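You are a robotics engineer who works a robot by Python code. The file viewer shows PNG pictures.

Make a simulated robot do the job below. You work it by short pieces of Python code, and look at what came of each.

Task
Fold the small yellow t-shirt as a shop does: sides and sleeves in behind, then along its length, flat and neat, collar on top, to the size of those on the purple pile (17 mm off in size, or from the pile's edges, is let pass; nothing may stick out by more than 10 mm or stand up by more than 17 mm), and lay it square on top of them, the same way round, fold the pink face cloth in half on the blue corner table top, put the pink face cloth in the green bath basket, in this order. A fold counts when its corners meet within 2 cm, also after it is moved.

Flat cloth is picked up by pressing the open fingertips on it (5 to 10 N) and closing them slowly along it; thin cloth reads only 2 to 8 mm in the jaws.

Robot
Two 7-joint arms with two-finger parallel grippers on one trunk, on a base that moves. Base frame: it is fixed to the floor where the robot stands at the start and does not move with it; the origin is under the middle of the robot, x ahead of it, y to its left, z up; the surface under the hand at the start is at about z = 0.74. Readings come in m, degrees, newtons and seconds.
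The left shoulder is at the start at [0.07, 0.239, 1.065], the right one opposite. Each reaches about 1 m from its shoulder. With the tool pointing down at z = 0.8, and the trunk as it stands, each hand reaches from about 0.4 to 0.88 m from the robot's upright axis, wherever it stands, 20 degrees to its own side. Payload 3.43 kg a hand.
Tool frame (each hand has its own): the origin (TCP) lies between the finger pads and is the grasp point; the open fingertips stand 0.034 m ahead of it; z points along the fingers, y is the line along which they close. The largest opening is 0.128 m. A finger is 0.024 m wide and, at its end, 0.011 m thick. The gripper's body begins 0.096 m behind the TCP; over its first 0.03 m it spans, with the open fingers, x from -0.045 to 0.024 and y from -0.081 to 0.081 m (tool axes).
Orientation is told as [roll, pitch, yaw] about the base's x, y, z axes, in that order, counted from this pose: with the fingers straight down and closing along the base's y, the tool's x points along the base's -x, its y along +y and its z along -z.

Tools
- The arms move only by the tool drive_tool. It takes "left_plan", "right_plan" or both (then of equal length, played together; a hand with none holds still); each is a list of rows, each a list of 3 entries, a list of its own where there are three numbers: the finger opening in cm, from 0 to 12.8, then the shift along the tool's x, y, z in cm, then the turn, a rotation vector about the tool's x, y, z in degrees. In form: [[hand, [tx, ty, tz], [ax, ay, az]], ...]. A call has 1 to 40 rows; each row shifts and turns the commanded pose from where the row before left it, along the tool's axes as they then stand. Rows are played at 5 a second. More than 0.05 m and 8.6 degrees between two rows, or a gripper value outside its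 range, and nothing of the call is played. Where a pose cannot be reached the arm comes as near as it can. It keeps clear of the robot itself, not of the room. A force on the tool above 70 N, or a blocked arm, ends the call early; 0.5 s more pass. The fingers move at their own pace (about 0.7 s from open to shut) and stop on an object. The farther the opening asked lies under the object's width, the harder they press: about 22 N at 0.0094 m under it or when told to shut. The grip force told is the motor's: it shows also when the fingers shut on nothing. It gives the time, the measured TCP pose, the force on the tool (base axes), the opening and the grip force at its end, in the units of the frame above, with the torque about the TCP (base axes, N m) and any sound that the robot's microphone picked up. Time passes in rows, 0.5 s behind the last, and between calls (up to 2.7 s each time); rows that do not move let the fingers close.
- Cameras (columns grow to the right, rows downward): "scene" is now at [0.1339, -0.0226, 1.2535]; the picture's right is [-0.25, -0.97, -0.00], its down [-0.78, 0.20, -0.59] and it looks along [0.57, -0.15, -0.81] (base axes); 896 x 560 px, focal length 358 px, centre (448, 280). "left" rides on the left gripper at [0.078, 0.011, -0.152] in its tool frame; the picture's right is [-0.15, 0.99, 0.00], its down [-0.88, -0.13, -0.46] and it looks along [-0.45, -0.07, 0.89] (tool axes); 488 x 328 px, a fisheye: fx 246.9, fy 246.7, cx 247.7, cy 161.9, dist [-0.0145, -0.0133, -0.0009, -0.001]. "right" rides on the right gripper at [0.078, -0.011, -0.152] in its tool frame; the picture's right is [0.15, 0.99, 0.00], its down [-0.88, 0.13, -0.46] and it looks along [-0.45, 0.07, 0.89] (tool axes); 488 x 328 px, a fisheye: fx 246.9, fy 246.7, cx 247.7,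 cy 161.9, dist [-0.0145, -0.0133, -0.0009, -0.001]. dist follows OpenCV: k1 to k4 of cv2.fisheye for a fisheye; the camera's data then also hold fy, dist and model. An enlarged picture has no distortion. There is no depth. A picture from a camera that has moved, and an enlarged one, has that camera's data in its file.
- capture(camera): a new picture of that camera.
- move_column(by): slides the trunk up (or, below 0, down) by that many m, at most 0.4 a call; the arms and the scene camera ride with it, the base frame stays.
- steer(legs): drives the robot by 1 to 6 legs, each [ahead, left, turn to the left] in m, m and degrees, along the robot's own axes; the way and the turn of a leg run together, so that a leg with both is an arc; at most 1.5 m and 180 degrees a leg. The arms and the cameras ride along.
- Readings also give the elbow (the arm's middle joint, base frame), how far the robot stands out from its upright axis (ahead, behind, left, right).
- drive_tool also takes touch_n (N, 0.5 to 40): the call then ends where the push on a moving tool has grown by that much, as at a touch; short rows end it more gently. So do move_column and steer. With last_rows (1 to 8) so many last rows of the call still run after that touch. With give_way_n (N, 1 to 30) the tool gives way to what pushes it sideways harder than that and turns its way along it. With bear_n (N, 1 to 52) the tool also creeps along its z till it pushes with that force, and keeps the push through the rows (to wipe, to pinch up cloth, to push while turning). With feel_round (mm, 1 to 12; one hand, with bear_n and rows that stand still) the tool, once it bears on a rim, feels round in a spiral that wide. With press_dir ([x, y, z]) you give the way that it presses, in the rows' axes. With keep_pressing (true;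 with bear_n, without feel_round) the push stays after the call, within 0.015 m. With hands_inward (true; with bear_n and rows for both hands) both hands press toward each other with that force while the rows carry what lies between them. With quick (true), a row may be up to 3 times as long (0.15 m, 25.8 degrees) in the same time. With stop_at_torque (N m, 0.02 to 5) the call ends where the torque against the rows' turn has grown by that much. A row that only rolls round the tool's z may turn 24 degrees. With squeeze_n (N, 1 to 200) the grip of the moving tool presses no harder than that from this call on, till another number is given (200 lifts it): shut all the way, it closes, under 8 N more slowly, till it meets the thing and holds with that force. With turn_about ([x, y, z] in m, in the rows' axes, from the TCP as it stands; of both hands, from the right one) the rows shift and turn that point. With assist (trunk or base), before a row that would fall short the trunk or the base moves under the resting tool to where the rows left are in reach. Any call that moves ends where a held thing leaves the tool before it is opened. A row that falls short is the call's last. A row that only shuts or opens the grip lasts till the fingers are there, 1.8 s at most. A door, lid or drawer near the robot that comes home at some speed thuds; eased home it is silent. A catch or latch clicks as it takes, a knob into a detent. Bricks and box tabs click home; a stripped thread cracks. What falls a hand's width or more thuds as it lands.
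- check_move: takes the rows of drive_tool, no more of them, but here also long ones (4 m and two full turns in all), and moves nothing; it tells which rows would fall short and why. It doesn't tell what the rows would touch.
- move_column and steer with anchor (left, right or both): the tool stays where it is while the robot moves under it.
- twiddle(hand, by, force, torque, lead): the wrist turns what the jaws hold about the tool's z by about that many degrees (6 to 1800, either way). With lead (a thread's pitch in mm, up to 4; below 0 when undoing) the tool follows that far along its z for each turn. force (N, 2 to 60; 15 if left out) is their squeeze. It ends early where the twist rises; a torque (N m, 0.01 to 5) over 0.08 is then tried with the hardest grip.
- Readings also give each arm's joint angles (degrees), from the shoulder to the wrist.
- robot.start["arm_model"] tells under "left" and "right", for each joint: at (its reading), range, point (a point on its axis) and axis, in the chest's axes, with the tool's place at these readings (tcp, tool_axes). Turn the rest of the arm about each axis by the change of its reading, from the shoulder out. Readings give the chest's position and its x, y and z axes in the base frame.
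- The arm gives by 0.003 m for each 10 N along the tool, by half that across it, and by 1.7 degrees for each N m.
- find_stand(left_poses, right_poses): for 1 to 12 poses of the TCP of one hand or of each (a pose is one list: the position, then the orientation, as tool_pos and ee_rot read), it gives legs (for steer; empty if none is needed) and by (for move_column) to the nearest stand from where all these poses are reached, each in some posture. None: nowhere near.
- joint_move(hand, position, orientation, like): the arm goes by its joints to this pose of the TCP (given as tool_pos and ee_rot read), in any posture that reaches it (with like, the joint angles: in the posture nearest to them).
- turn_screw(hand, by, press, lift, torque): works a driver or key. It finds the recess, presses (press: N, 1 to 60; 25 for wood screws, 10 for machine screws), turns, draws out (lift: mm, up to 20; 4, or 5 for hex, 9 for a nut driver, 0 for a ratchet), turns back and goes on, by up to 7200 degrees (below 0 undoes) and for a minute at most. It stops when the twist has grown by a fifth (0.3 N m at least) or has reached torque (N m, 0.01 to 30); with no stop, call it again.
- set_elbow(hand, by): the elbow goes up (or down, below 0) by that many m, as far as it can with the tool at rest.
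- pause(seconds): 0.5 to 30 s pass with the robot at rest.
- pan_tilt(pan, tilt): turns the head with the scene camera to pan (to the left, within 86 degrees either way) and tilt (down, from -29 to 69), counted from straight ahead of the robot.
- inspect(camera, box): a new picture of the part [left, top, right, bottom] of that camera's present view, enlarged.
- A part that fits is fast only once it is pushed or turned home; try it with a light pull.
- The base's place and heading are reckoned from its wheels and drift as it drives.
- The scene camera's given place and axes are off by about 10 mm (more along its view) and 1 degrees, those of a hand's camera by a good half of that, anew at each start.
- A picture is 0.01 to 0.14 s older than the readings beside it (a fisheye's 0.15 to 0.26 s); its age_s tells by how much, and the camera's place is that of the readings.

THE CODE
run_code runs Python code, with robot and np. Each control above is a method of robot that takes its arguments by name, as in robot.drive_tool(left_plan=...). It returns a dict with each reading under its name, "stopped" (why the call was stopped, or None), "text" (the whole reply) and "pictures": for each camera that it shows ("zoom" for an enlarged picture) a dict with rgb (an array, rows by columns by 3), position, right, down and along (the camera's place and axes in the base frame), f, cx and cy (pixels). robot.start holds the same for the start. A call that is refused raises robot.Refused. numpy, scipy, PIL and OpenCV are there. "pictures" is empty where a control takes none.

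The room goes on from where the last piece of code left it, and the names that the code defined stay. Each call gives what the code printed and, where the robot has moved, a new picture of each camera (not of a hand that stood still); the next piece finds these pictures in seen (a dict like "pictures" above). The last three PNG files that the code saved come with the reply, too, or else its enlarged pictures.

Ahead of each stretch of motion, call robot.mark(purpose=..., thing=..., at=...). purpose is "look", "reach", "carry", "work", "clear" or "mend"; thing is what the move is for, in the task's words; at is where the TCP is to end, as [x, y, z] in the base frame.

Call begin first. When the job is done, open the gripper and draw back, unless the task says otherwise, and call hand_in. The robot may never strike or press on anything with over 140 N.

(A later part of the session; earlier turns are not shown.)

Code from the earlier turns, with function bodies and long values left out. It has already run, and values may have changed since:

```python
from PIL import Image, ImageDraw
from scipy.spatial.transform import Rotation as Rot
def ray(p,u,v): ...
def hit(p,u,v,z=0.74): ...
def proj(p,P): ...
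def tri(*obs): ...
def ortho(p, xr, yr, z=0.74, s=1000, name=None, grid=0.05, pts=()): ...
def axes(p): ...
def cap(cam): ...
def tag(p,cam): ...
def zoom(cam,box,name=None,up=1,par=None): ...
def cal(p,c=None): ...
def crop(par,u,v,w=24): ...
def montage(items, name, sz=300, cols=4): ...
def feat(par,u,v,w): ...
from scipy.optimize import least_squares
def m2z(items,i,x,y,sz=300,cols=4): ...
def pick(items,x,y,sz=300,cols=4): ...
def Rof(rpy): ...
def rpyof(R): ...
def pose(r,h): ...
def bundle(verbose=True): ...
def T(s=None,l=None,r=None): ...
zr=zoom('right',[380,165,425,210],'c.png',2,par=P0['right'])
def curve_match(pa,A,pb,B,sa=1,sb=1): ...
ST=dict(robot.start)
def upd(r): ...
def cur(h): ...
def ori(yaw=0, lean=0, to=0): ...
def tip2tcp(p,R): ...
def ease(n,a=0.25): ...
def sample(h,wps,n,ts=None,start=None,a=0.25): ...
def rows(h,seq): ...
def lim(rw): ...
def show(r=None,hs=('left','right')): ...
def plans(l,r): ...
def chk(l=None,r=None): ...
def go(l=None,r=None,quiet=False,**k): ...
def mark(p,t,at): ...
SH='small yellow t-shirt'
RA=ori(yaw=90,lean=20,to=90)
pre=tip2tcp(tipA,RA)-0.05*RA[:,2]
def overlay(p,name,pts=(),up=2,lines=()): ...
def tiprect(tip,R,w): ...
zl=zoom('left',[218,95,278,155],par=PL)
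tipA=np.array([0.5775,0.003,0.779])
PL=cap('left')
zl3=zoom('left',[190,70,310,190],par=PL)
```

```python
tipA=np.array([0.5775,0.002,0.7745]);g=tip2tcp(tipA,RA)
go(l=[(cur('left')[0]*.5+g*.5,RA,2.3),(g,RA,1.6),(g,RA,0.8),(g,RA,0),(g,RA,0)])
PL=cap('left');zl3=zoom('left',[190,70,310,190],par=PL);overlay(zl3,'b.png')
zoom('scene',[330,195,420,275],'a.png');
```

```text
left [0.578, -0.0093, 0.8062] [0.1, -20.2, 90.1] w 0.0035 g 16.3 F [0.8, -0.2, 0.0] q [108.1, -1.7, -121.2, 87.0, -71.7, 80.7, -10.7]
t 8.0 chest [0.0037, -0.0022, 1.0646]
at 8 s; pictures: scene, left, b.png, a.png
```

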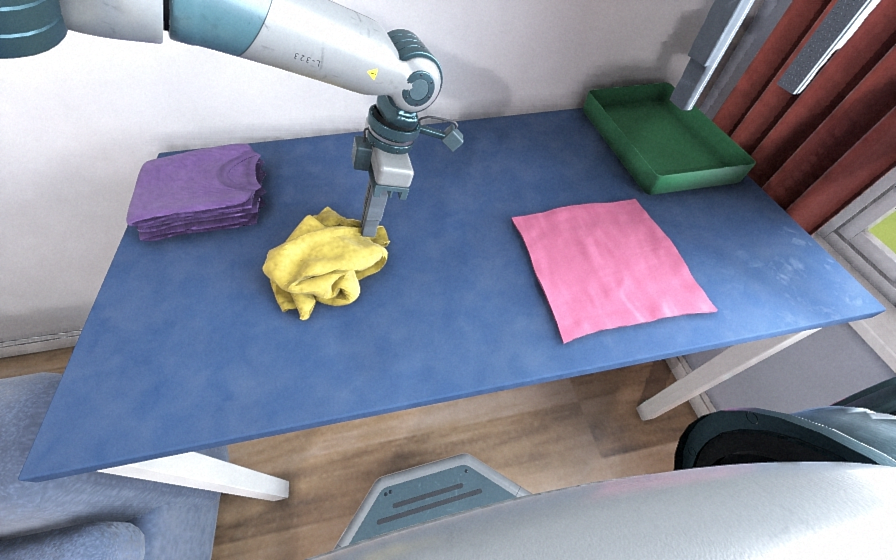

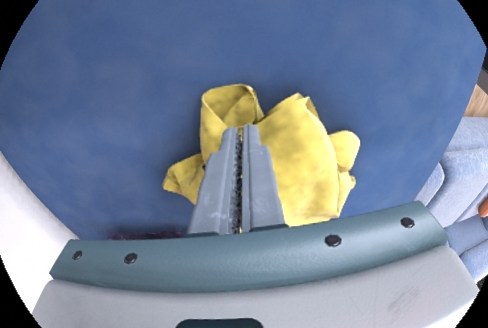

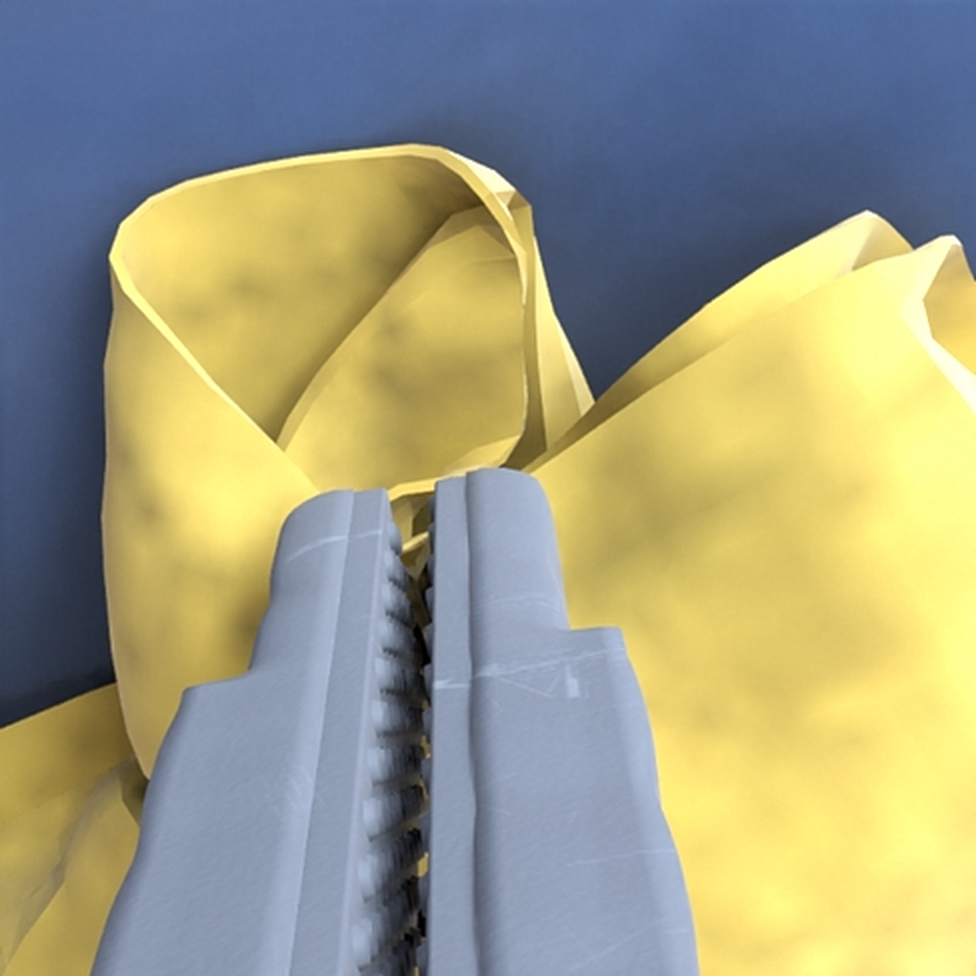

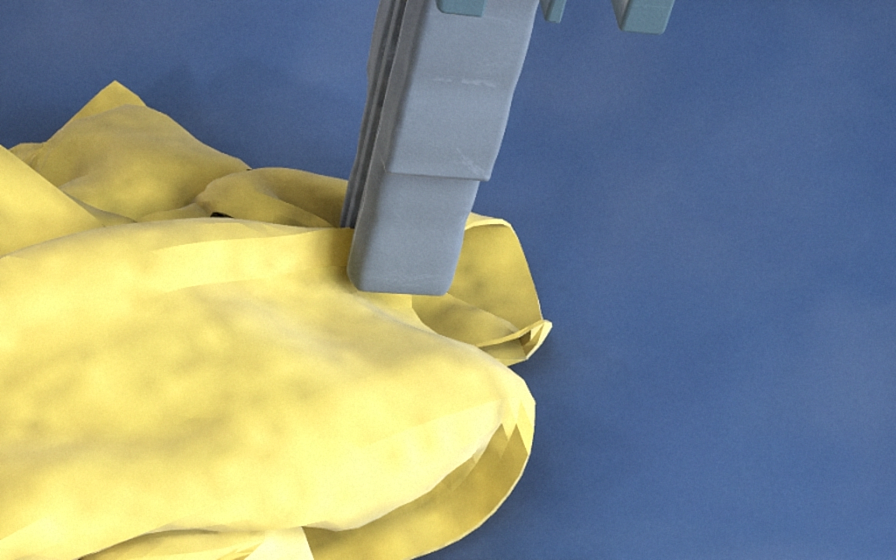

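```python
mark('work',SH,[0.56,0.03,0.95])
go(l=sample('left',[([0.56,0.02,0.95],ori(90,5,90),0)],9))
PL=cap('left');zl3=zoom('left',[160,50,340,230],par=PL);overlay(zl3,'b.png')
zoom('scene',[230,100,470,330],'a.png',1.3);
```

```text
left [0.5588, 0.0204, 0.9502] [-0.3, -4.9, 90.1] w 0.0035 g 16.3 F [0.3, 0.5, -0.9] q [119.1, 14.1, -110.3, 98.7, -64.7, 79.4, -13.7]
t 10.3 chest [0.0036, -0.0016, 1.0649]
at 11 s; pictures: scene, left, b.png, a.png
```

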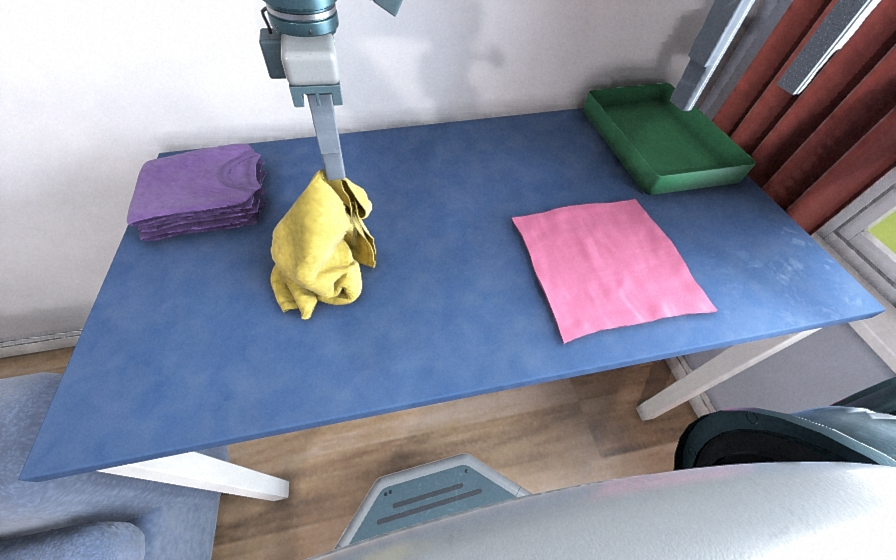

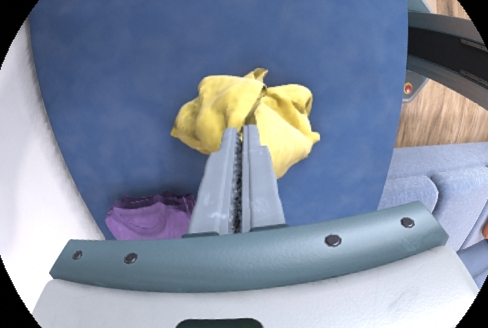

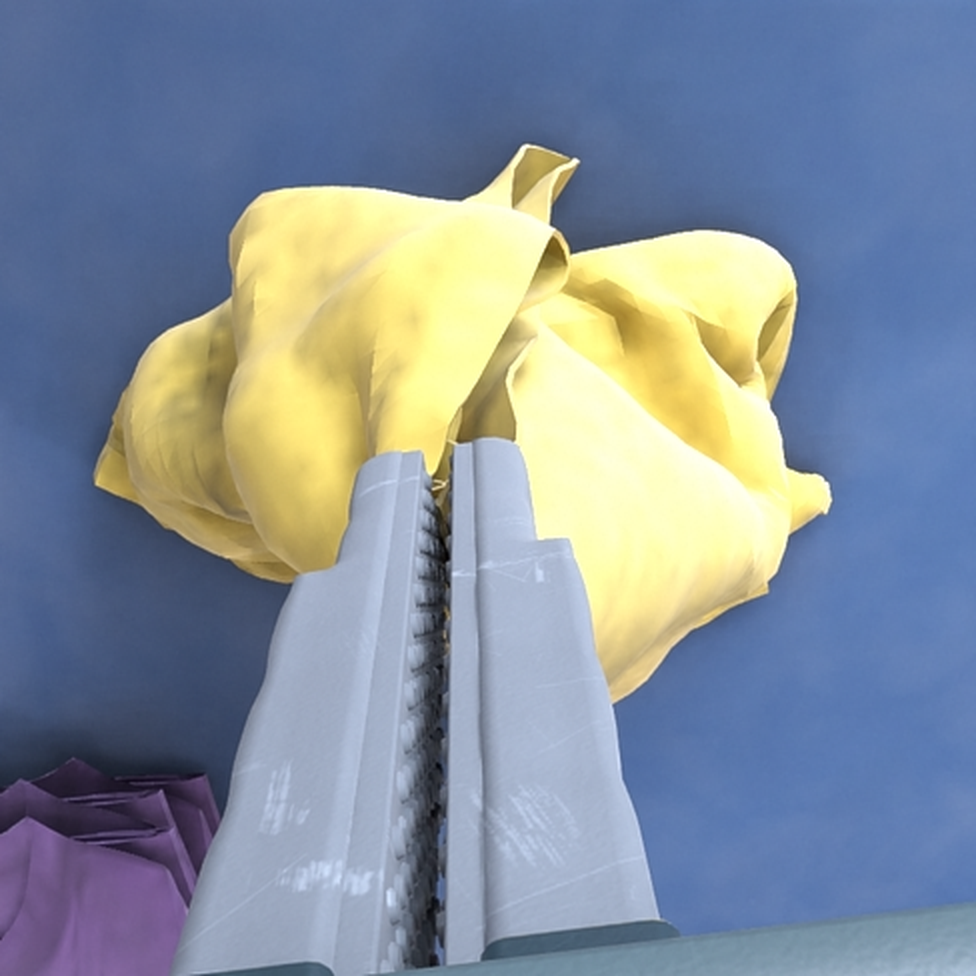

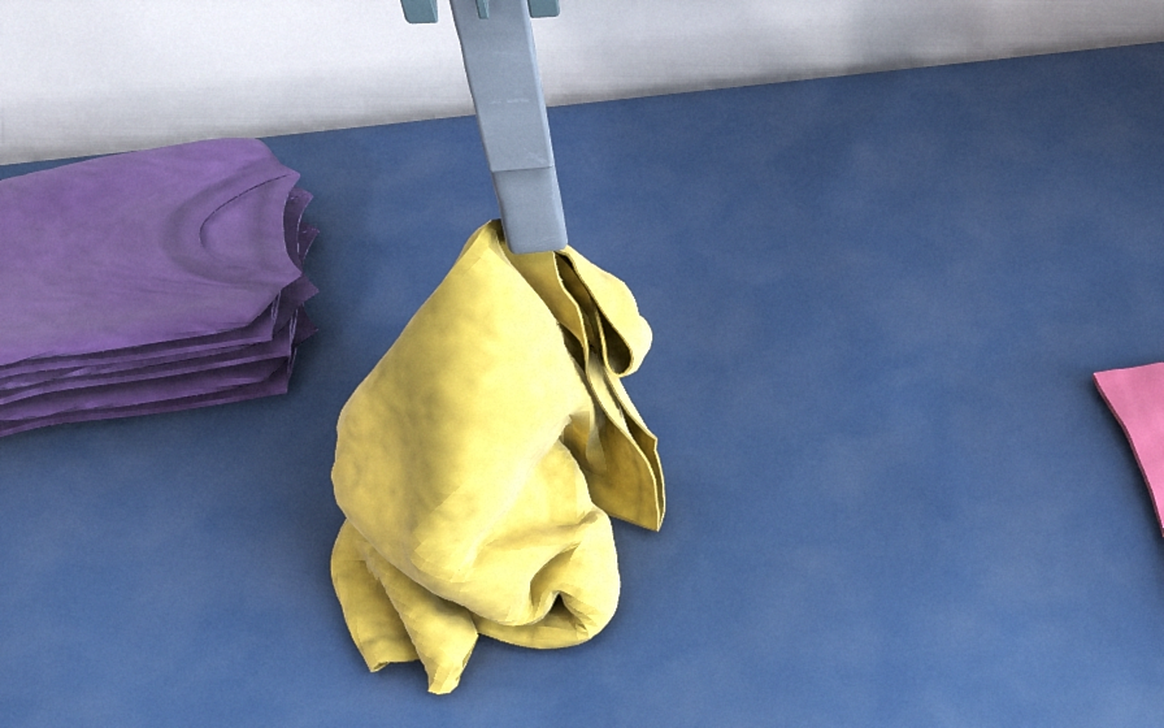

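```python
PS=cap('scene');PR=cap('right')
zs=zoom('scene',[290,165,420,285],'a.png',1.5,par=PS)
zr=zoom('right',[380,130,488,238],'b.png',2,par=PR)
zl=zoom('left',[230,55,290,115],'c.png',2,par=PL)
```

```text
at 11 s; pictures: a.png, b.png, c.png
```

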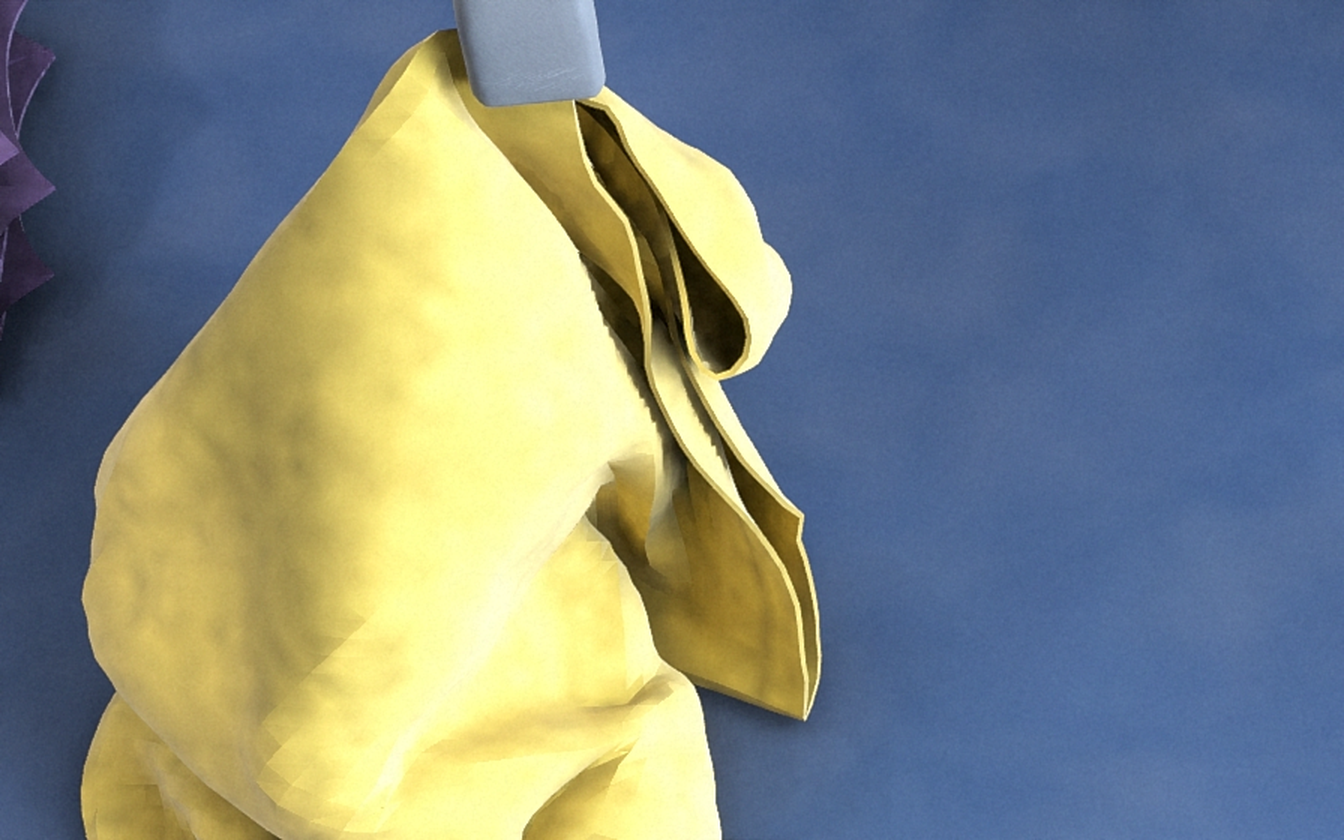

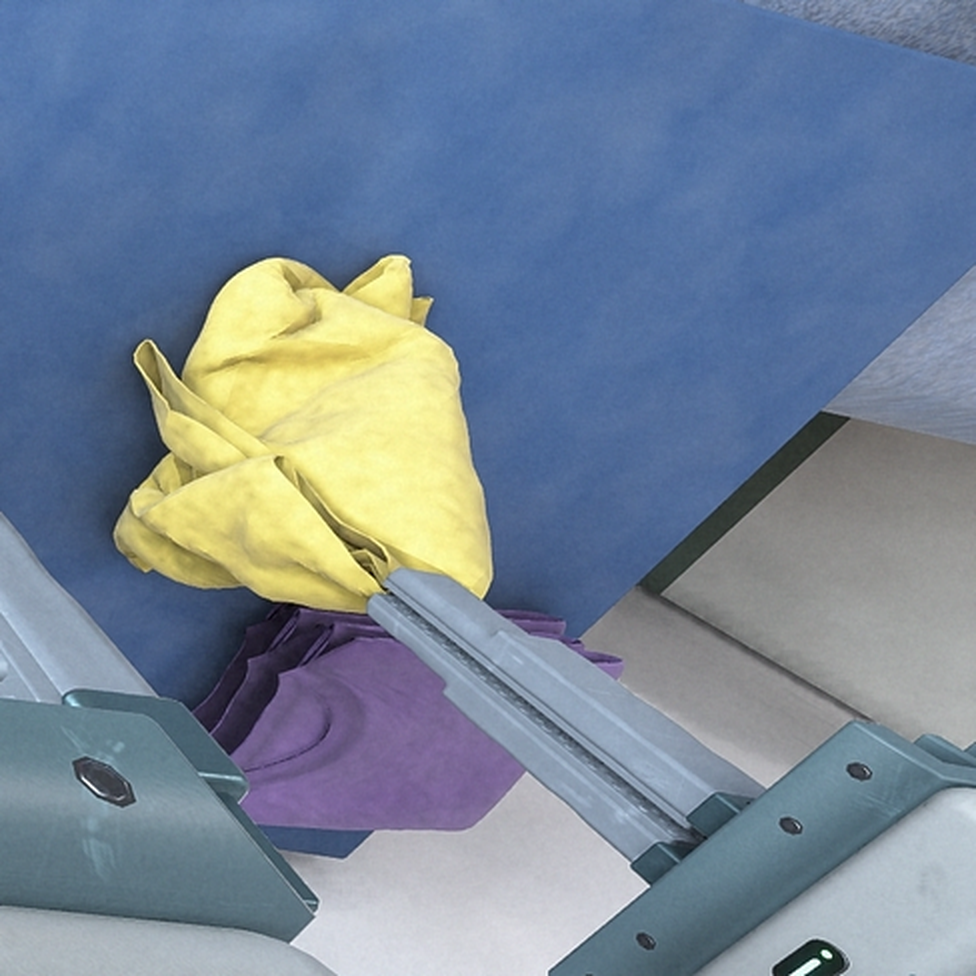

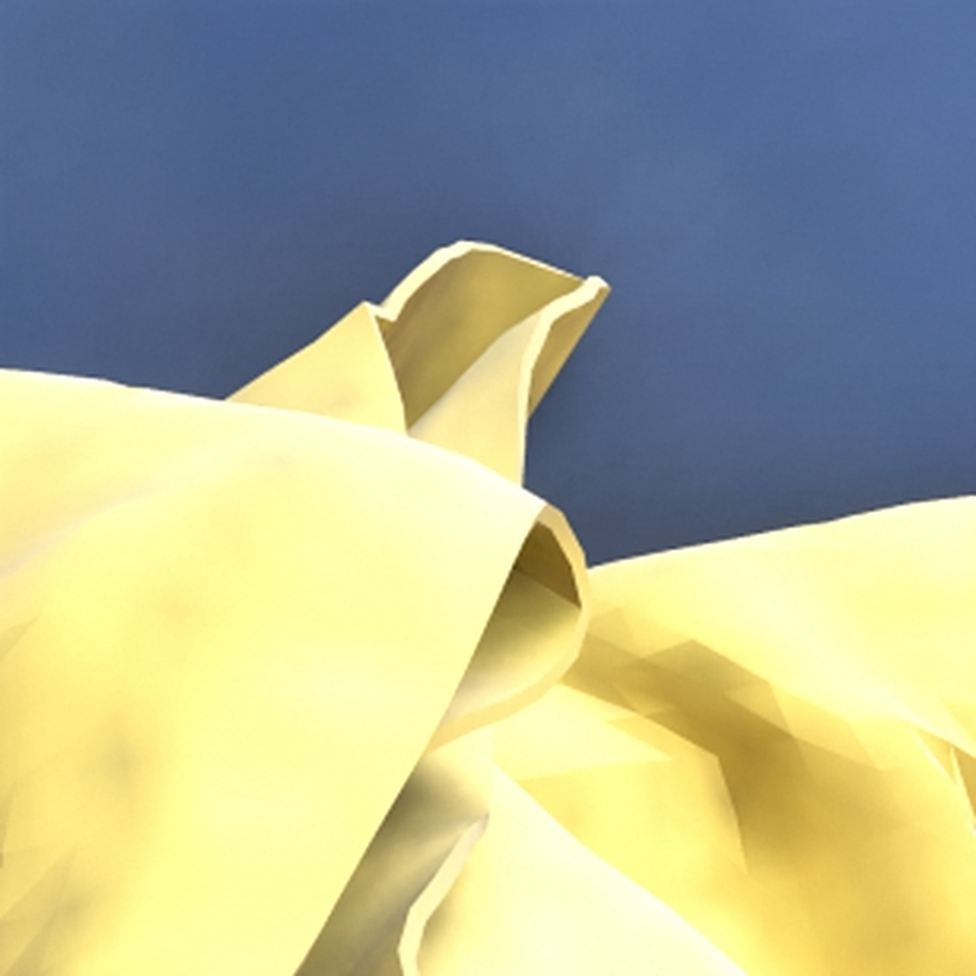

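```python
cs,cl,cr=cal(zs),cal(zl),cal(zr)
print('corner',T(s=(806,719),l=(610,290),r=(150,341)))
print('kink far layer',T(s=(802,515),l=(368,303),r=(167,410)))
print('sleeve low',T(s=(722,378),l=(545,505),r=(280,458)))
curve_match(cs,[(800,650),(790,580),(750,520),(690,460),(650,370)],cl,[(600,283),(545,315),(525,380),(522,485)],1.5,2)
curve_match(cs,[(820,650),(812,570)],cl,[(590,283),(470,243),(430,265),(385,315)],1.5,2)
curve_match(cs,[(750,700),(700,683)],cl,[(610,290),(530,412),(470,505)],1.5,2)
zr2=zoom('right',[385,160,435,210],'b.png',2,par=PR)
zl2=zoom('left',[215,80,285,150],'c.png',2,par=PL)
```

```text
corner (array([0.5202, 0.0042, 0.7464]), [0.0007, 0.0005, 0.0006])
kink far layer (array([ 0.5432, -0.0066,  0.7923]), [0.0003, 0.0004, 0.0004])
sleeve low (array([0.5325, 0.0002, 0.852 ]), [0.0026, 0.0038, 0.0021])
(800, 650) (array([0.5249, 0.0011, 0.7662]), [0.0, 0.0]) [571.5517 299.5517]
(790, 580) (array([ 0.5292, -0.0006,  0.7867]), [0.0, 0.0]) [538.1034 337.4138]
(750, 520) (array([0.5325, 0.0049, 0.8058]), [0.0, 0.0]) [522.5172 466.8966]
(690, 460) (array([0.5343, 0.0082, 0.8239]), [0.0063, 0.0063]) [522. 485.]
(650, 370) (array([0.5358, 0.0066, 0.8495]), [0.0109, 0.0109]) [522. 485.]
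(820, 650) (array([ 0.5324, -0.003 ,  0.7558]), [0.0001, 0.0001]) [474.1379 244.3793]
(812, 570) (array([ 0.5267, -0.0061,  0.7915]), [0.0, 0.0]) [565.1724 274.7241]
(750, 700) (array([0.5298, 0.0162, 0.7453]), [0.0001, 0.0001]) [519.6552 428.0345]
(700, 683) (array([0.5358, 0.0248, 0.747 ]), [0.0026, 0.0026]) [470. 505.]
at 11 s; pictures: b.png, c.png
```

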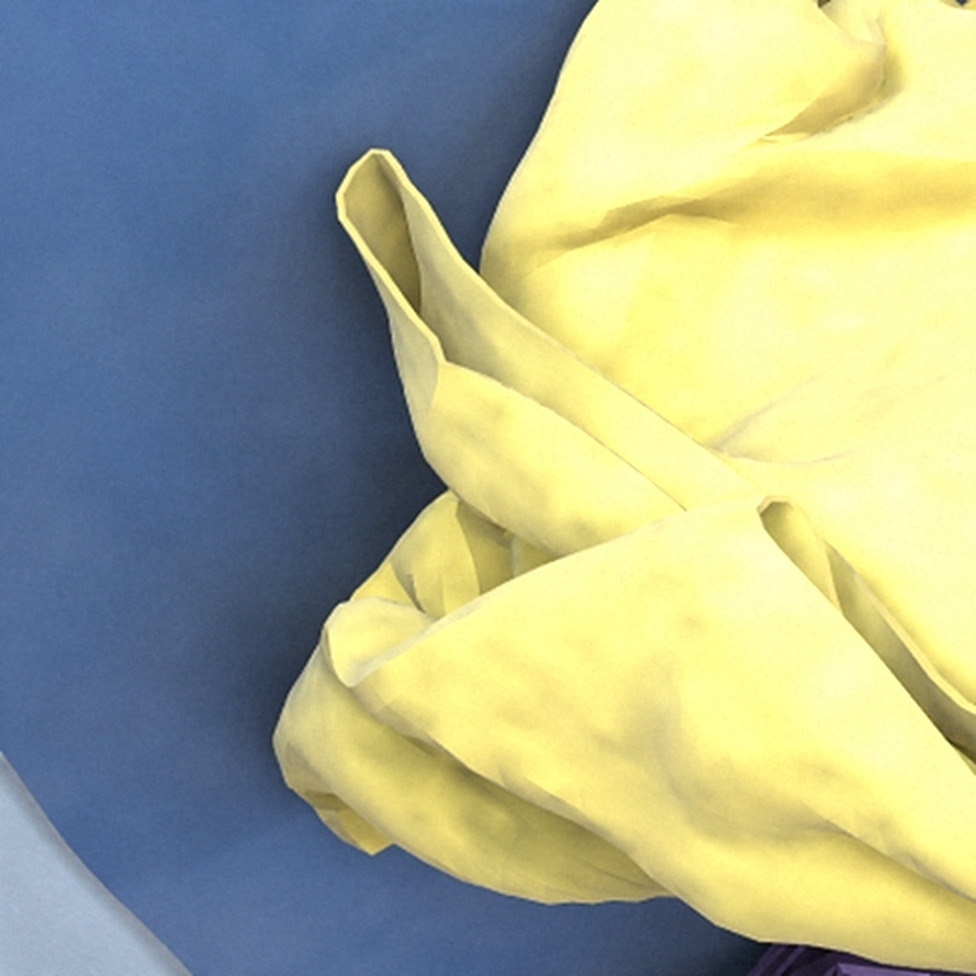

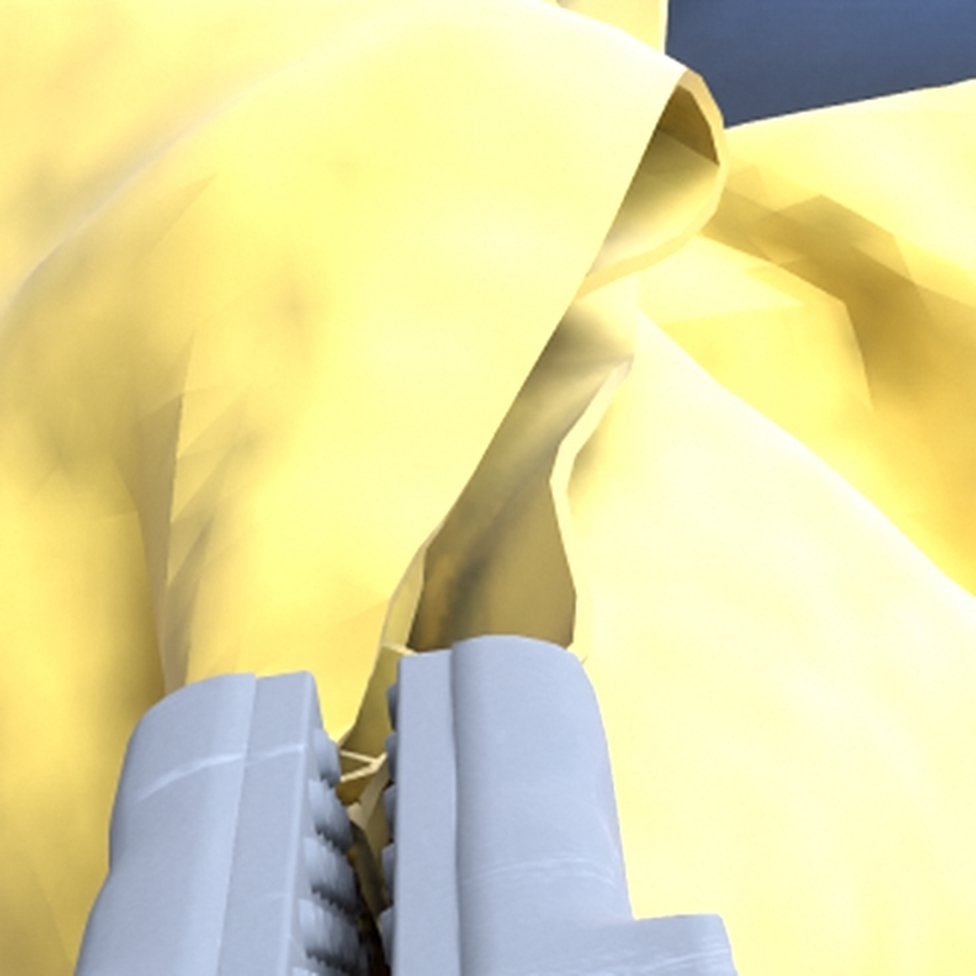

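```python
RC=ori(yaw=-115,lean=55,to=65)
tipC=np.array([0.538,0.014,0.757])
gC=tip2tcp(tipC,RC);pre=gC-0.06*RC[:,2]
print(RC,gC,pre)
sq=sample('right',[(pre-0.08*RC[:,2]+[0,0,0.02],ori(-95,45,65),5),(pre,RC,3.4)],22,ts=[0.8,1])
chk(r=sq+sample('right',[(gC,RC)],4,start=sq[-1]))
```

```text
[[ 0.2424  0.9063  0.3462]
 [ 0.5198 -0.4226  0.7424]
 [ 0.8192  0.     -0.5736]] [ 0.5262 -0.0112  0.7765] [ 0.5055 -0.0558  0.8109]
{'right_plan': (np.float64(2.63), np.float64(7.12))}
right hand would fall short: row 23, 24, 25, 26 (row 23: joint 1, 2 at its end (1 is at the shoulder); short by 0.005 m and 0.0 degrees; another posture of the arm reaches the last pose; with assist the robot looks for a place from which the rows are in reach)
at 11 s; pictures: scene
```

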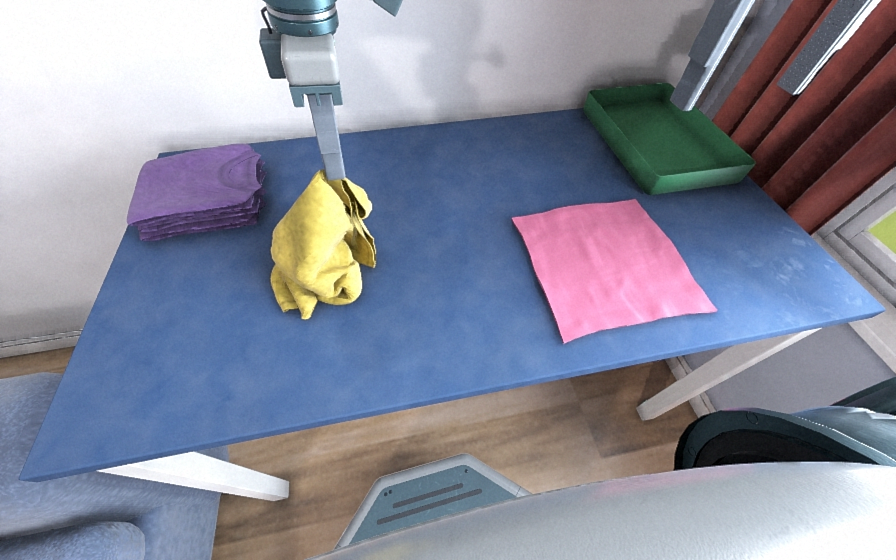

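```python
AM=robot.start['arm_model']
def fk(h,q,chest=None,full=False):
    m=AM[h];R=np.eye(3);t=np.zeros(3);pts=[];axs=[]
    for i in range(7):
        a=np.array(m['axis'][i]);a=a/np.linalg.norm(a);p=np.array(m['point'][i]);pts.append(R@p+t);axs.append(R@a)
        Ri=Rot.from_rotvec(a*np.radians(q[i]-m['at'][i])).as_matrix();t=t+R@(p-Ri@p);R=R@Ri
    C=np.array(ST['chest axes']).T;c=np.array(ST['chest position']) if chest is None else np.array(chest)
    P=C@(R@np.array(m['tcp'])+t)+c;Q=C@R@np.array(m['tool_axes']).T
    if full: return P,Q,np.array(pts)@C.T+c,np.array(axs)@C.T
    return P,Q
def ik(h,P,Q,q0,chest=None,w=0.002,qref=None):
    rg=np.array(AM[h]['range']);q0=np.clip(q0,rg[:,0]+1,rg[:,1]-1);qref=q0 if qref is None else np.array(qref)
    def f(q):
        p,R=fk(h,q,chest);return np.concatenate([(p-P)*100,Rot.from_matrix(R@Q.T).as_rotvec()*30,w*(q-qref)])
    s=least_squares(f,q0,bounds=(rg[:,0],rg[:,1]));p,R=fk(h,s.x,chest)
    return s.x,np.linalg.norm(p-P),np.degrees(Rot.from_matrix(R@Q.T).magnitude())
for h in('left','right'): print(fk(h,ST[h+'_joint angles'])[0],ST[h+'_tool_pos'])
print(ST['left_elbow'],ST['right_elbow'])
rng=np.random.default_rng(0);rg=np.array(AM['right']['range']);sol=[]
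for i in range(60):
    q,e,a=ik('right',gC,RC,rng.uniform(rg[:,0],rg[:,1]))
    if e<.002: sol.append((q,fk('right',q,full=True)[2][3]))
for q,e in sorted(sol,key=lambda s:s[0][0]): print(np.round(q),e)
```

```text
[0.5555 0.0221 0.9523] [0.5588, 0.0204, 0.9502]
[ 0.4224 -0.4247  1.0698] [0.4263, -0.4263, 1.0673]
[0.445, 0.314, 1.261] [0.131, -0.596, 1.297]
[  15.  -17.    4.  127.   36. -112.  135.] [ 0.2104 -0.1193  0.6773]
[  16.  -20.    7.  127.   33. -115.  131.] [ 0.2104 -0.0935  0.6862]
[  16.  -20.    7.  127.   33. -115.  131.] [ 0.2104 -0.0935  0.6862]
[  17.    5.  -14.  127. -132.   94.  -24.] [ 0.2276 -0.2711  0.6667]
[ 18.   7. -16. 127.  49. -92. 158.] [ 0.2309 -0.2865  0.6696]
[  18.    9.  -17.  127. -131.   90.  -21.] [ 0.2336 -0.298   0.6723]
[  20.   13.  -20.  127. -130.   87.  -18.] [ 0.2406 -0.3244  0.6801]
[  23.   19.  -27.  127. -128.   80.  -12.] [ 0.2545 -0.3682  0.6992]
[  24.   21.  -28.  127. -128.   78.  -11.] [ 0.2582 -0.378   0.7046]
[ 26.  24. -32. 127.  53. -74. 172.] [ 0.2673 -0.4004  0.7192]
[ 26.  24. -32. 127.  53. -74. 172.] [ 0.2673 -0.4005  0.7192]
[ 26.  24. -33. 127.  53. -74. 172.] [ 0.2673 -0.4006  0.7192]
[ 26.  24. -32. 127.  53. -74. 172.] [ 0.2673 -0.4005  0.7192]
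[ 26.  24. -33. 127.  53. -74. 172.] [ 0.2673 -0.4006  0.7192]
[ 26.  24. -33. 127.  53. -74. 172.] [ 0.2673 -0.4006  0.7192]
[  31.   31.  -42.  127. -126.   66.   -1.] [ 0.288  -0.4421  0.7553]
[  42.   38.  -56.  127.   53.  -55. -172.] [ 0.3179 -0.4843  0.8139]
[  42.   38.  -56.  127.   53.  -55. -172.] [ 0.3179 -0.4843  0.8139]
[  48.   41.  -65.  127. -129.   50.   13.] [ 0.333  -0.4987  0.8457]
[  54.   43.  -72.  127. -131.   46.   18.] [ 0.3458 -0.5077  0.8739]
[  62.   44.  -82.  127. -134.   40.   25.] [ 0.3623 -0.5145  0.9119]
[  67.   44.  -89.  127. -137.   37.   31.] [ 0.3735 -0.516   0.9387]
[  74.   44.  -98.  127. -142.   33.   39.] [ 0.3863 -0.5144  0.9706]
[  78.   44. -103.  127. -146.   31.   45.] [ 0.3935 -0.5117  0.9892]
[  86.   42. -113.  127. -156.   27.   59.] [ 0.4083 -0.5017  1.0288]
[  87.   41. -115.  127. -158.   26.   62.] [ 0.411  -0.4992  1.0362]
[  94.   38. -124.  127.    9.  -24. -102.] [ 0.4237 -0.4832  1.0728]
[ 104.   31. -138.  127.  164.   25.  109.] [ 0.4421 -0.4437  1.1314]
[ 109.   25. -147.  127.  149.   29.  129.] [ 0.4528 -0.4031  1.1714]
at 11 s; pictures: none, as the robot has not moved
```

```python
def jpath(h,q1,n=10):
    q0=np.array(ST[h+'_joint angles'])
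    for t in np.linspace(0,1,n+1):
        P,Q,pts,_=fk(h,q0+(q1-q0)*t,full=True);print('%.1f'%t,'tcp',P,'z',Q[:,2].round(2),'elbow',pts[3].round(2),'wrist',pts[5].round(2))
pre=gC-0.07*RC[:,2]
q1,e,a=ik('right',pre,RC,[70,50,-92,130,-137,37,31]);print(q1,e,a);jpath('right',q1)
```

```text
[  73.5196   53.5947  -91.77    134.0962 -131.3574   34.5537   29.4959] 1.0564459561975393e-06 0.0002829846740896286
0.0 tcp [ 0.4224 -0.4247  1.0698] z [ 0.  0. -1.] elbow [ 0.13 -0.6   1.3 ] wrist [ 0.42 -0.42  1.31]
0.1 tcp [ 0.4283 -0.4679  1.0292] z [ 0.1   0.04 -0.99] elbow [ 0.1  -0.62  1.25] wrist [ 0.4  -0.48  1.26]
0.2 tcp [ 0.4372 -0.4918  0.9814] z [ 0.19  0.08 -0.98] elbow [ 0.08 -0.65  1.2 ] wrist [ 0.39 -0.51  1.21]
0.3 tcp [ 0.4518 -0.4934  0.9313] z [ 0.27  0.14 -0.95] elbow [ 0.08 -0.66  1.15] wrist [ 0.39 -0.53  1.16]
0.4 tcp [ 0.4725 -0.4718  0.8845] z [ 0.34  0.2  -0.92] elbow [ 0.09 -0.67  1.1 ] wrist [ 0.39 -0.52  1.1 ]
0.5 tcp [ 0.4968 -0.4286  0.8465] z [ 0.4   0.27 -0.87] elbow [ 0.11 -0.67  1.05] wrist [ 0.4  -0.49  1.05]
0.6 tcp [ 0.5202 -0.3673  0.8207] z [ 0.45  0.36 -0.82] elbow [ 0.15 -0.66  1.01] wrist [ 0.41 -0.45  1.01]
0.7 tcp [ 0.5369 -0.293   0.808 ] z [ 0.47  0.46 -0.75] elbow [ 0.19 -0.64  0.98] wrist [ 0.43 -0.4   0.99]
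0.8 tcp [ 0.5413 -0.2125  0.8063] z [ 0.47  0.56 -0.69] elbow [ 0.24 -0.62  0.97] wrist [ 0.43 -0.34  0.97]
0.9 tcp [ 0.5299 -0.1333  0.8111] z [ 0.43  0.66 -0.62] elbow [ 0.29 -0.6   0.97] wrist [ 0.43 -0.29  0.96]
1.0 tcp [ 0.502  -0.0632  0.8167] z [ 0.35  0.74 -0.57] elbow [ 0.34 -0.56  0.98] wrist [ 0.42 -0.24  0.95]
at 11 s; pictures: none, as the robot has not moved
```

```python
def jmove(h,P,Q,like):
    o=upd(robot.joint_move(hand=h,position=[float(x) for x in P],orientation=[float(x) for x in rpyof(Q)],like=[float(x) for x in like]));show(o,[h]);return o
mark('reach',SH,gC)
pre=gC-0.11*RC[:,2]
q1,e,a=ik('right',pre,RC,q1);print(q1,e)
jmove('right',pre,RC,q1)
go(r=sample('right',[(gC-0.075*RC[:,2],RC,4.0),(gC-0.05*RC[:,2],RC,3.4)],5,ts=[.6,1]))
PR=cap('right');zr=zoom('right',[170,60,330,220],par=PR);overlay(zr,'a.png',pts=[[0.5202,0.0042,0.7464],[0.5432,-0.0066,0.7923]],lines=tiprect(tipC,RC,0.034))
```

```text
[  77.1199   59.184   -92.6168  137.3455 -125.5507   33.235    25.8533] 1.5120463260757686e-06
right [0.4882, -0.0928, 0.8398] [0.0, 55.0, -115.0] w 0.128 g 0.1 F [4.0, 0.7, 1.2] q [73.1, 59.2, -87.5, 138.2, -124.7, 35.9, 24.4]
t 16.3 chest [0.0041, -0.0012, 1.0649]
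right [0.5088, -0.0483, 0.8048] [-0.5, 55.1, -115.4] w 0.0333 g 0.1 F [3.0, 0.5, 1.7] q [67.7, 50.9, -86.0, 132.9, -131.7, 37.8, 27.7]
t 17.8 chest [0.0043, -0.0011, 1.0649]
at 18 s; pictures: scene, right, a.png
```

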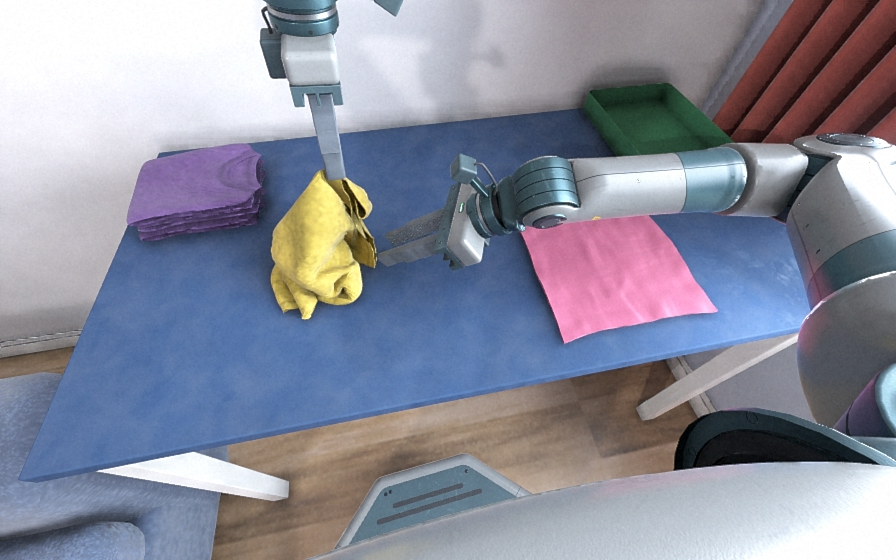

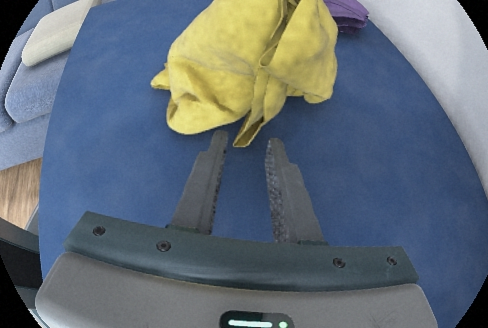

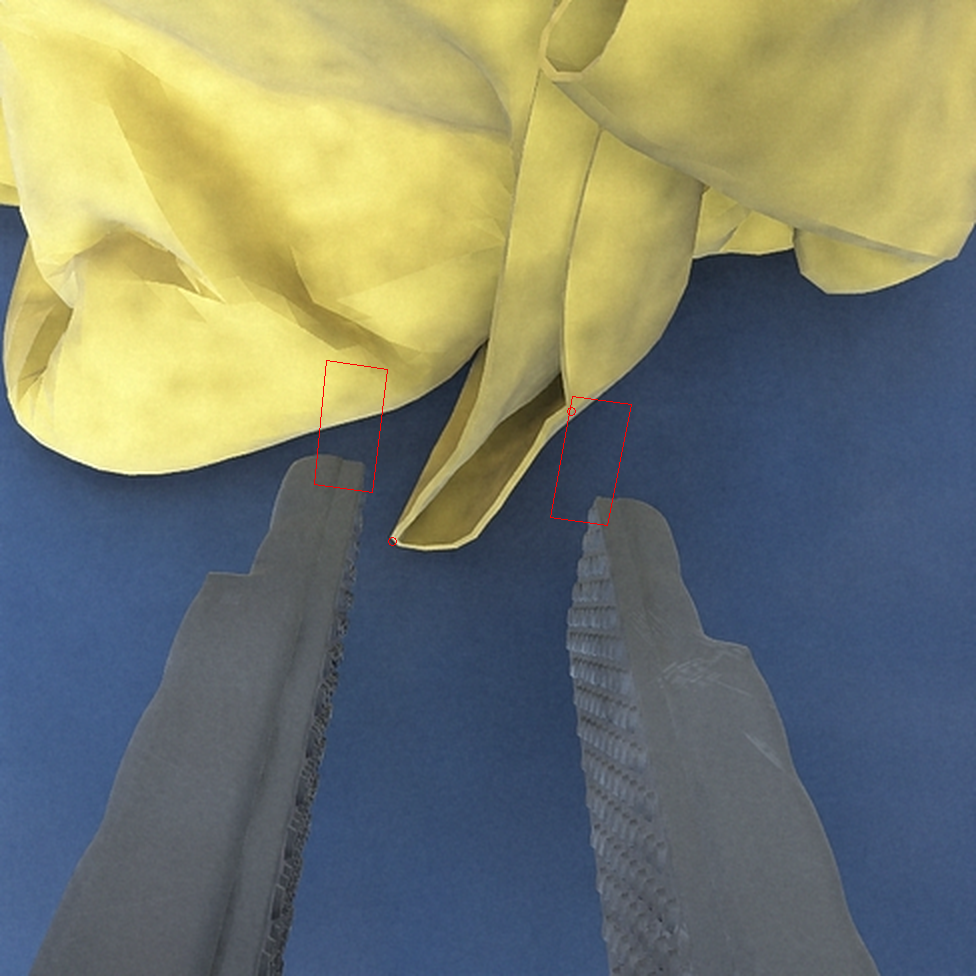

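```python
tipC=np.array([0.538,0.014,0.757])+0.0035*RC[:,1]-0.002*np.array([.42,.906,0])
gC=tip2tcp(tipC,RC)
sq=sample('right',[(gC,RC,3.4)],4)+[(gC,RC,2.2),(gC,RC,1.0),(gC,RC,0),(gC,RC,0)]
go(r=sq)
PR=cap('right');zr=zoom('right',[170,60,330,220],par=PR);overlay(zr,'a.png')
zoom('scene',[290,165,440,300],'b.png',1.3);
```

```text
right [0.5287, -0.0147, 0.7764] [0.6, 54.9, -114.4] w 0.0027 g 21.7 F [3.4, 0.7, 2.7] q [65.4, 44.8, -86.7, 127.5, -136.1, 38.2, 28.7]
t 25.3 chest [0.0043, -0.0009, 1.0646]
at 25 s; pictures: scene, right, a.png, b.png
```

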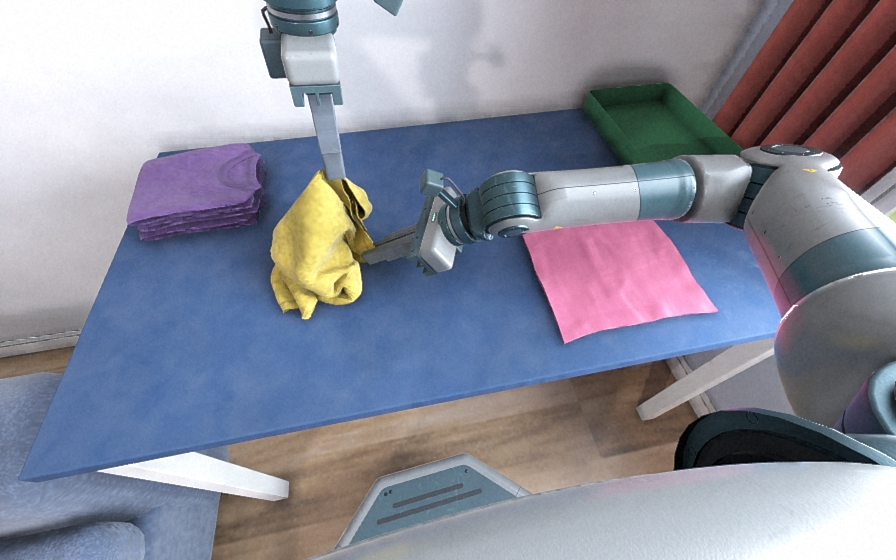

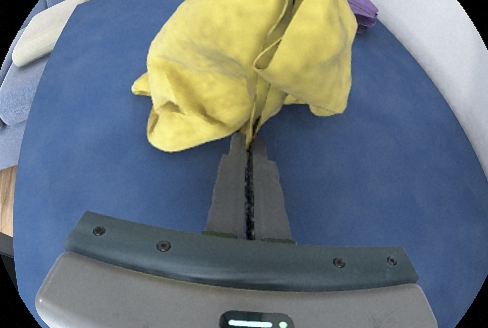

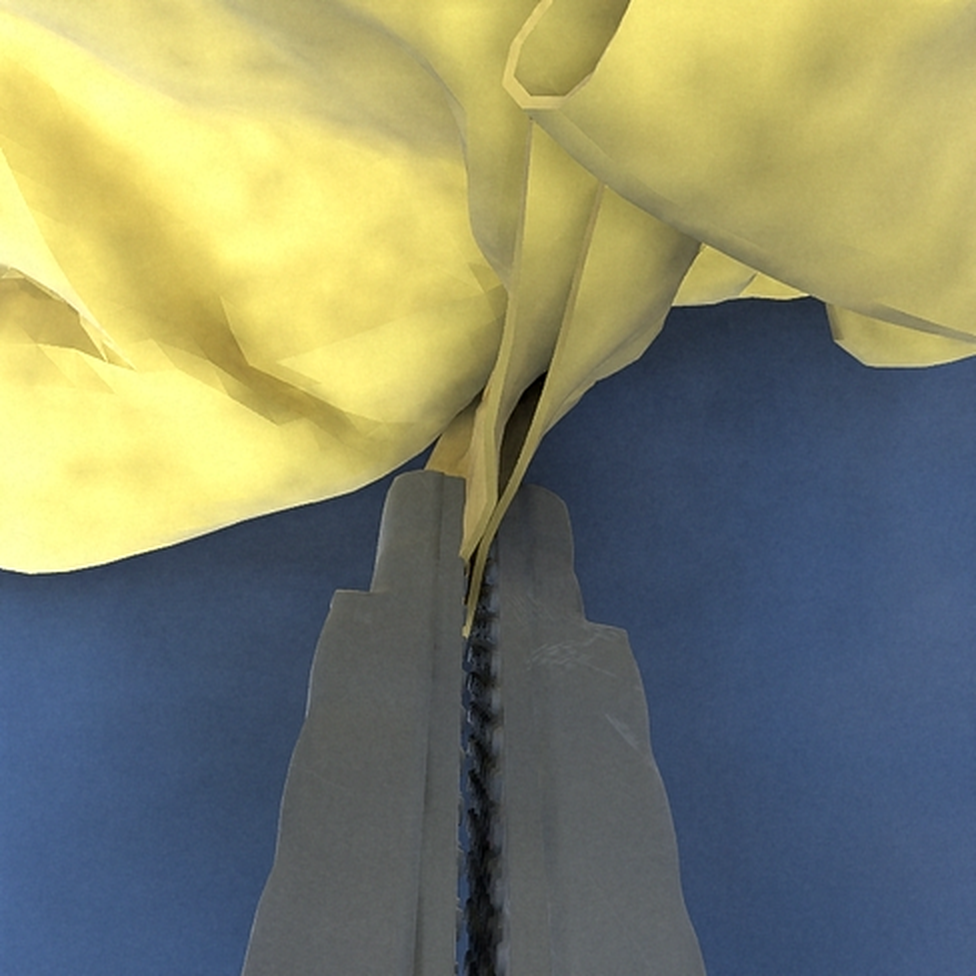

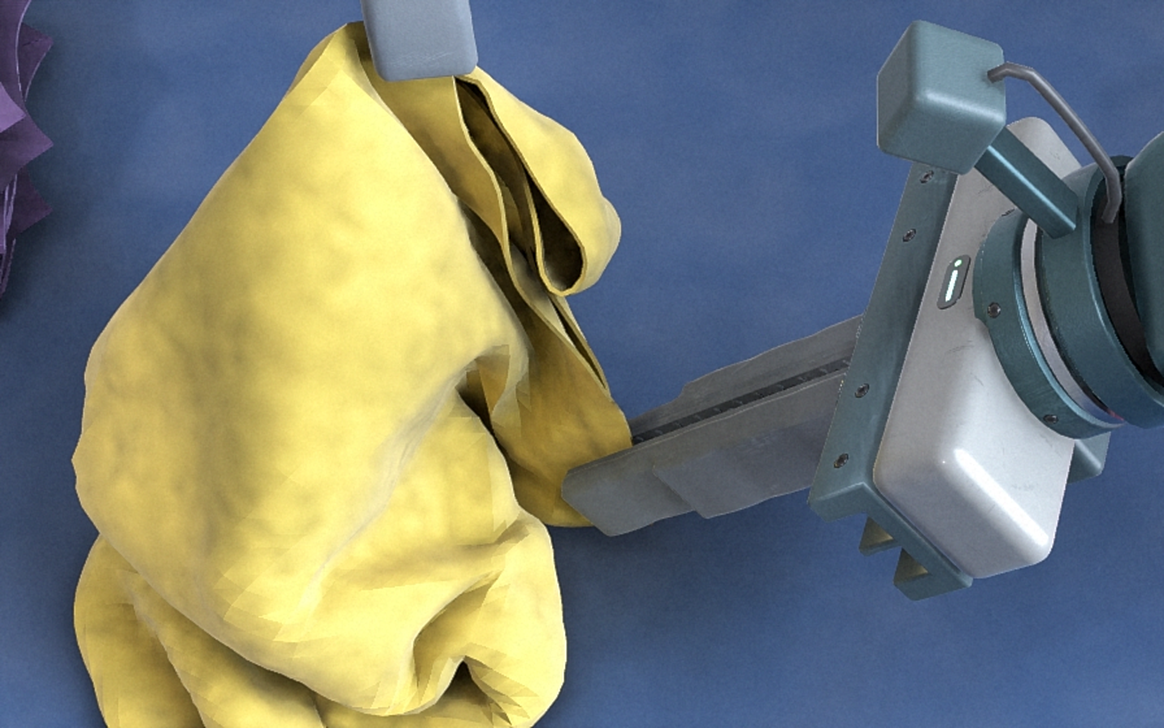

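```python
RLs=ori(110,55,-70)
sl=sample('left',[([0.555,0.085,0.94],ori(92,3,-70),0),([0.55,0.13,0.95],ori(95,12,-70),4),([0.50,0.22,0.97],RLs,6)],18,ts=[.27,.45,1])
sl=sl+[sl[-1]]*6
sr=sample('right',[([0.525,-0.03,0.83],ori(-113,52,67),0),([0.53,-0.05,1.21],ori(-100,22,80),0)],24,ts=[.3,1])
chk(l=sl,r=sr)
for i in range(0,24,3): print(sl[i][0],round(sl[i][2],1),sr[i][0])
```

```text
{'left_plan': (np.float64(1.83), np.float64(5.6)), 'right_plan': (np.float64(3.49), np.float64(2.37))}
every row is in reach
[0.559  0.0247 0.9485] 0.0 [ 0.5285 -0.0154  0.7773]
[0.5571 0.0586 0.9412] 0.0 [ 0.527  -0.0203  0.7875]
[0.5528 0.1095 0.9443] 2.1 [ 0.5252 -0.0278  0.8168]
[0.544  0.1536 0.9552] 4.4 [ 0.525  -0.0337  0.8592]
[0.5274 0.1899 0.9633] 5.2 [ 0.5253 -0.0391  0.9214]
[0.5068 0.2146 0.9688] 5.8 [ 0.526  -0.0438  1.0028]
[0.5  0.22 0.97] 6.0 [ 0.5276 -0.0475  1.1018]
[0.5  0.22 0.97] 6.0 [ 0.5294 -0.0496  1.1846]
at 25 s; pictures: scene
```

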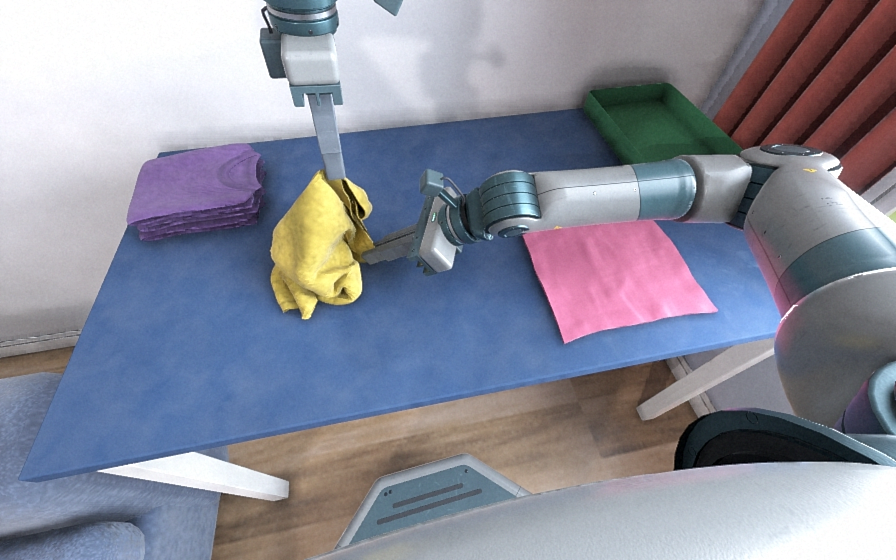

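```python
mark('work',SH,sr[-1][0])
go(l=sl,r=sr)
PS=cap('scene');PL=cap('left')
zs=zoom('scene',[200,0,520,320],'a.png',1.5,par=PS)
zl=zoom('left',[120,0,380,260],'b.png',2,par=PL)
```

```text
left [0.5, 0.22, 0.9686] [0.5, 54.9, 110.4] w 0.059 g 0.1 F [-0.1, -0.3, 0.2] q [107.2, 76.1, -102.4, 129.0, -61.2, 39.5, -28.2]
right [0.531, -0.0501, 1.2103] [-0.1, 21.7, -100.2] w 0.0027 g 22.6 F [1.5, 1.4, -0.3] q [121.3, 28.6, -76.9, 92.0, -56.6, 93.1, -5.5]
t 31.5 chest [0.0037, 0.0011, 1.0652]
at 33 s; pictures: scene, right, left, a.png, b.png
```

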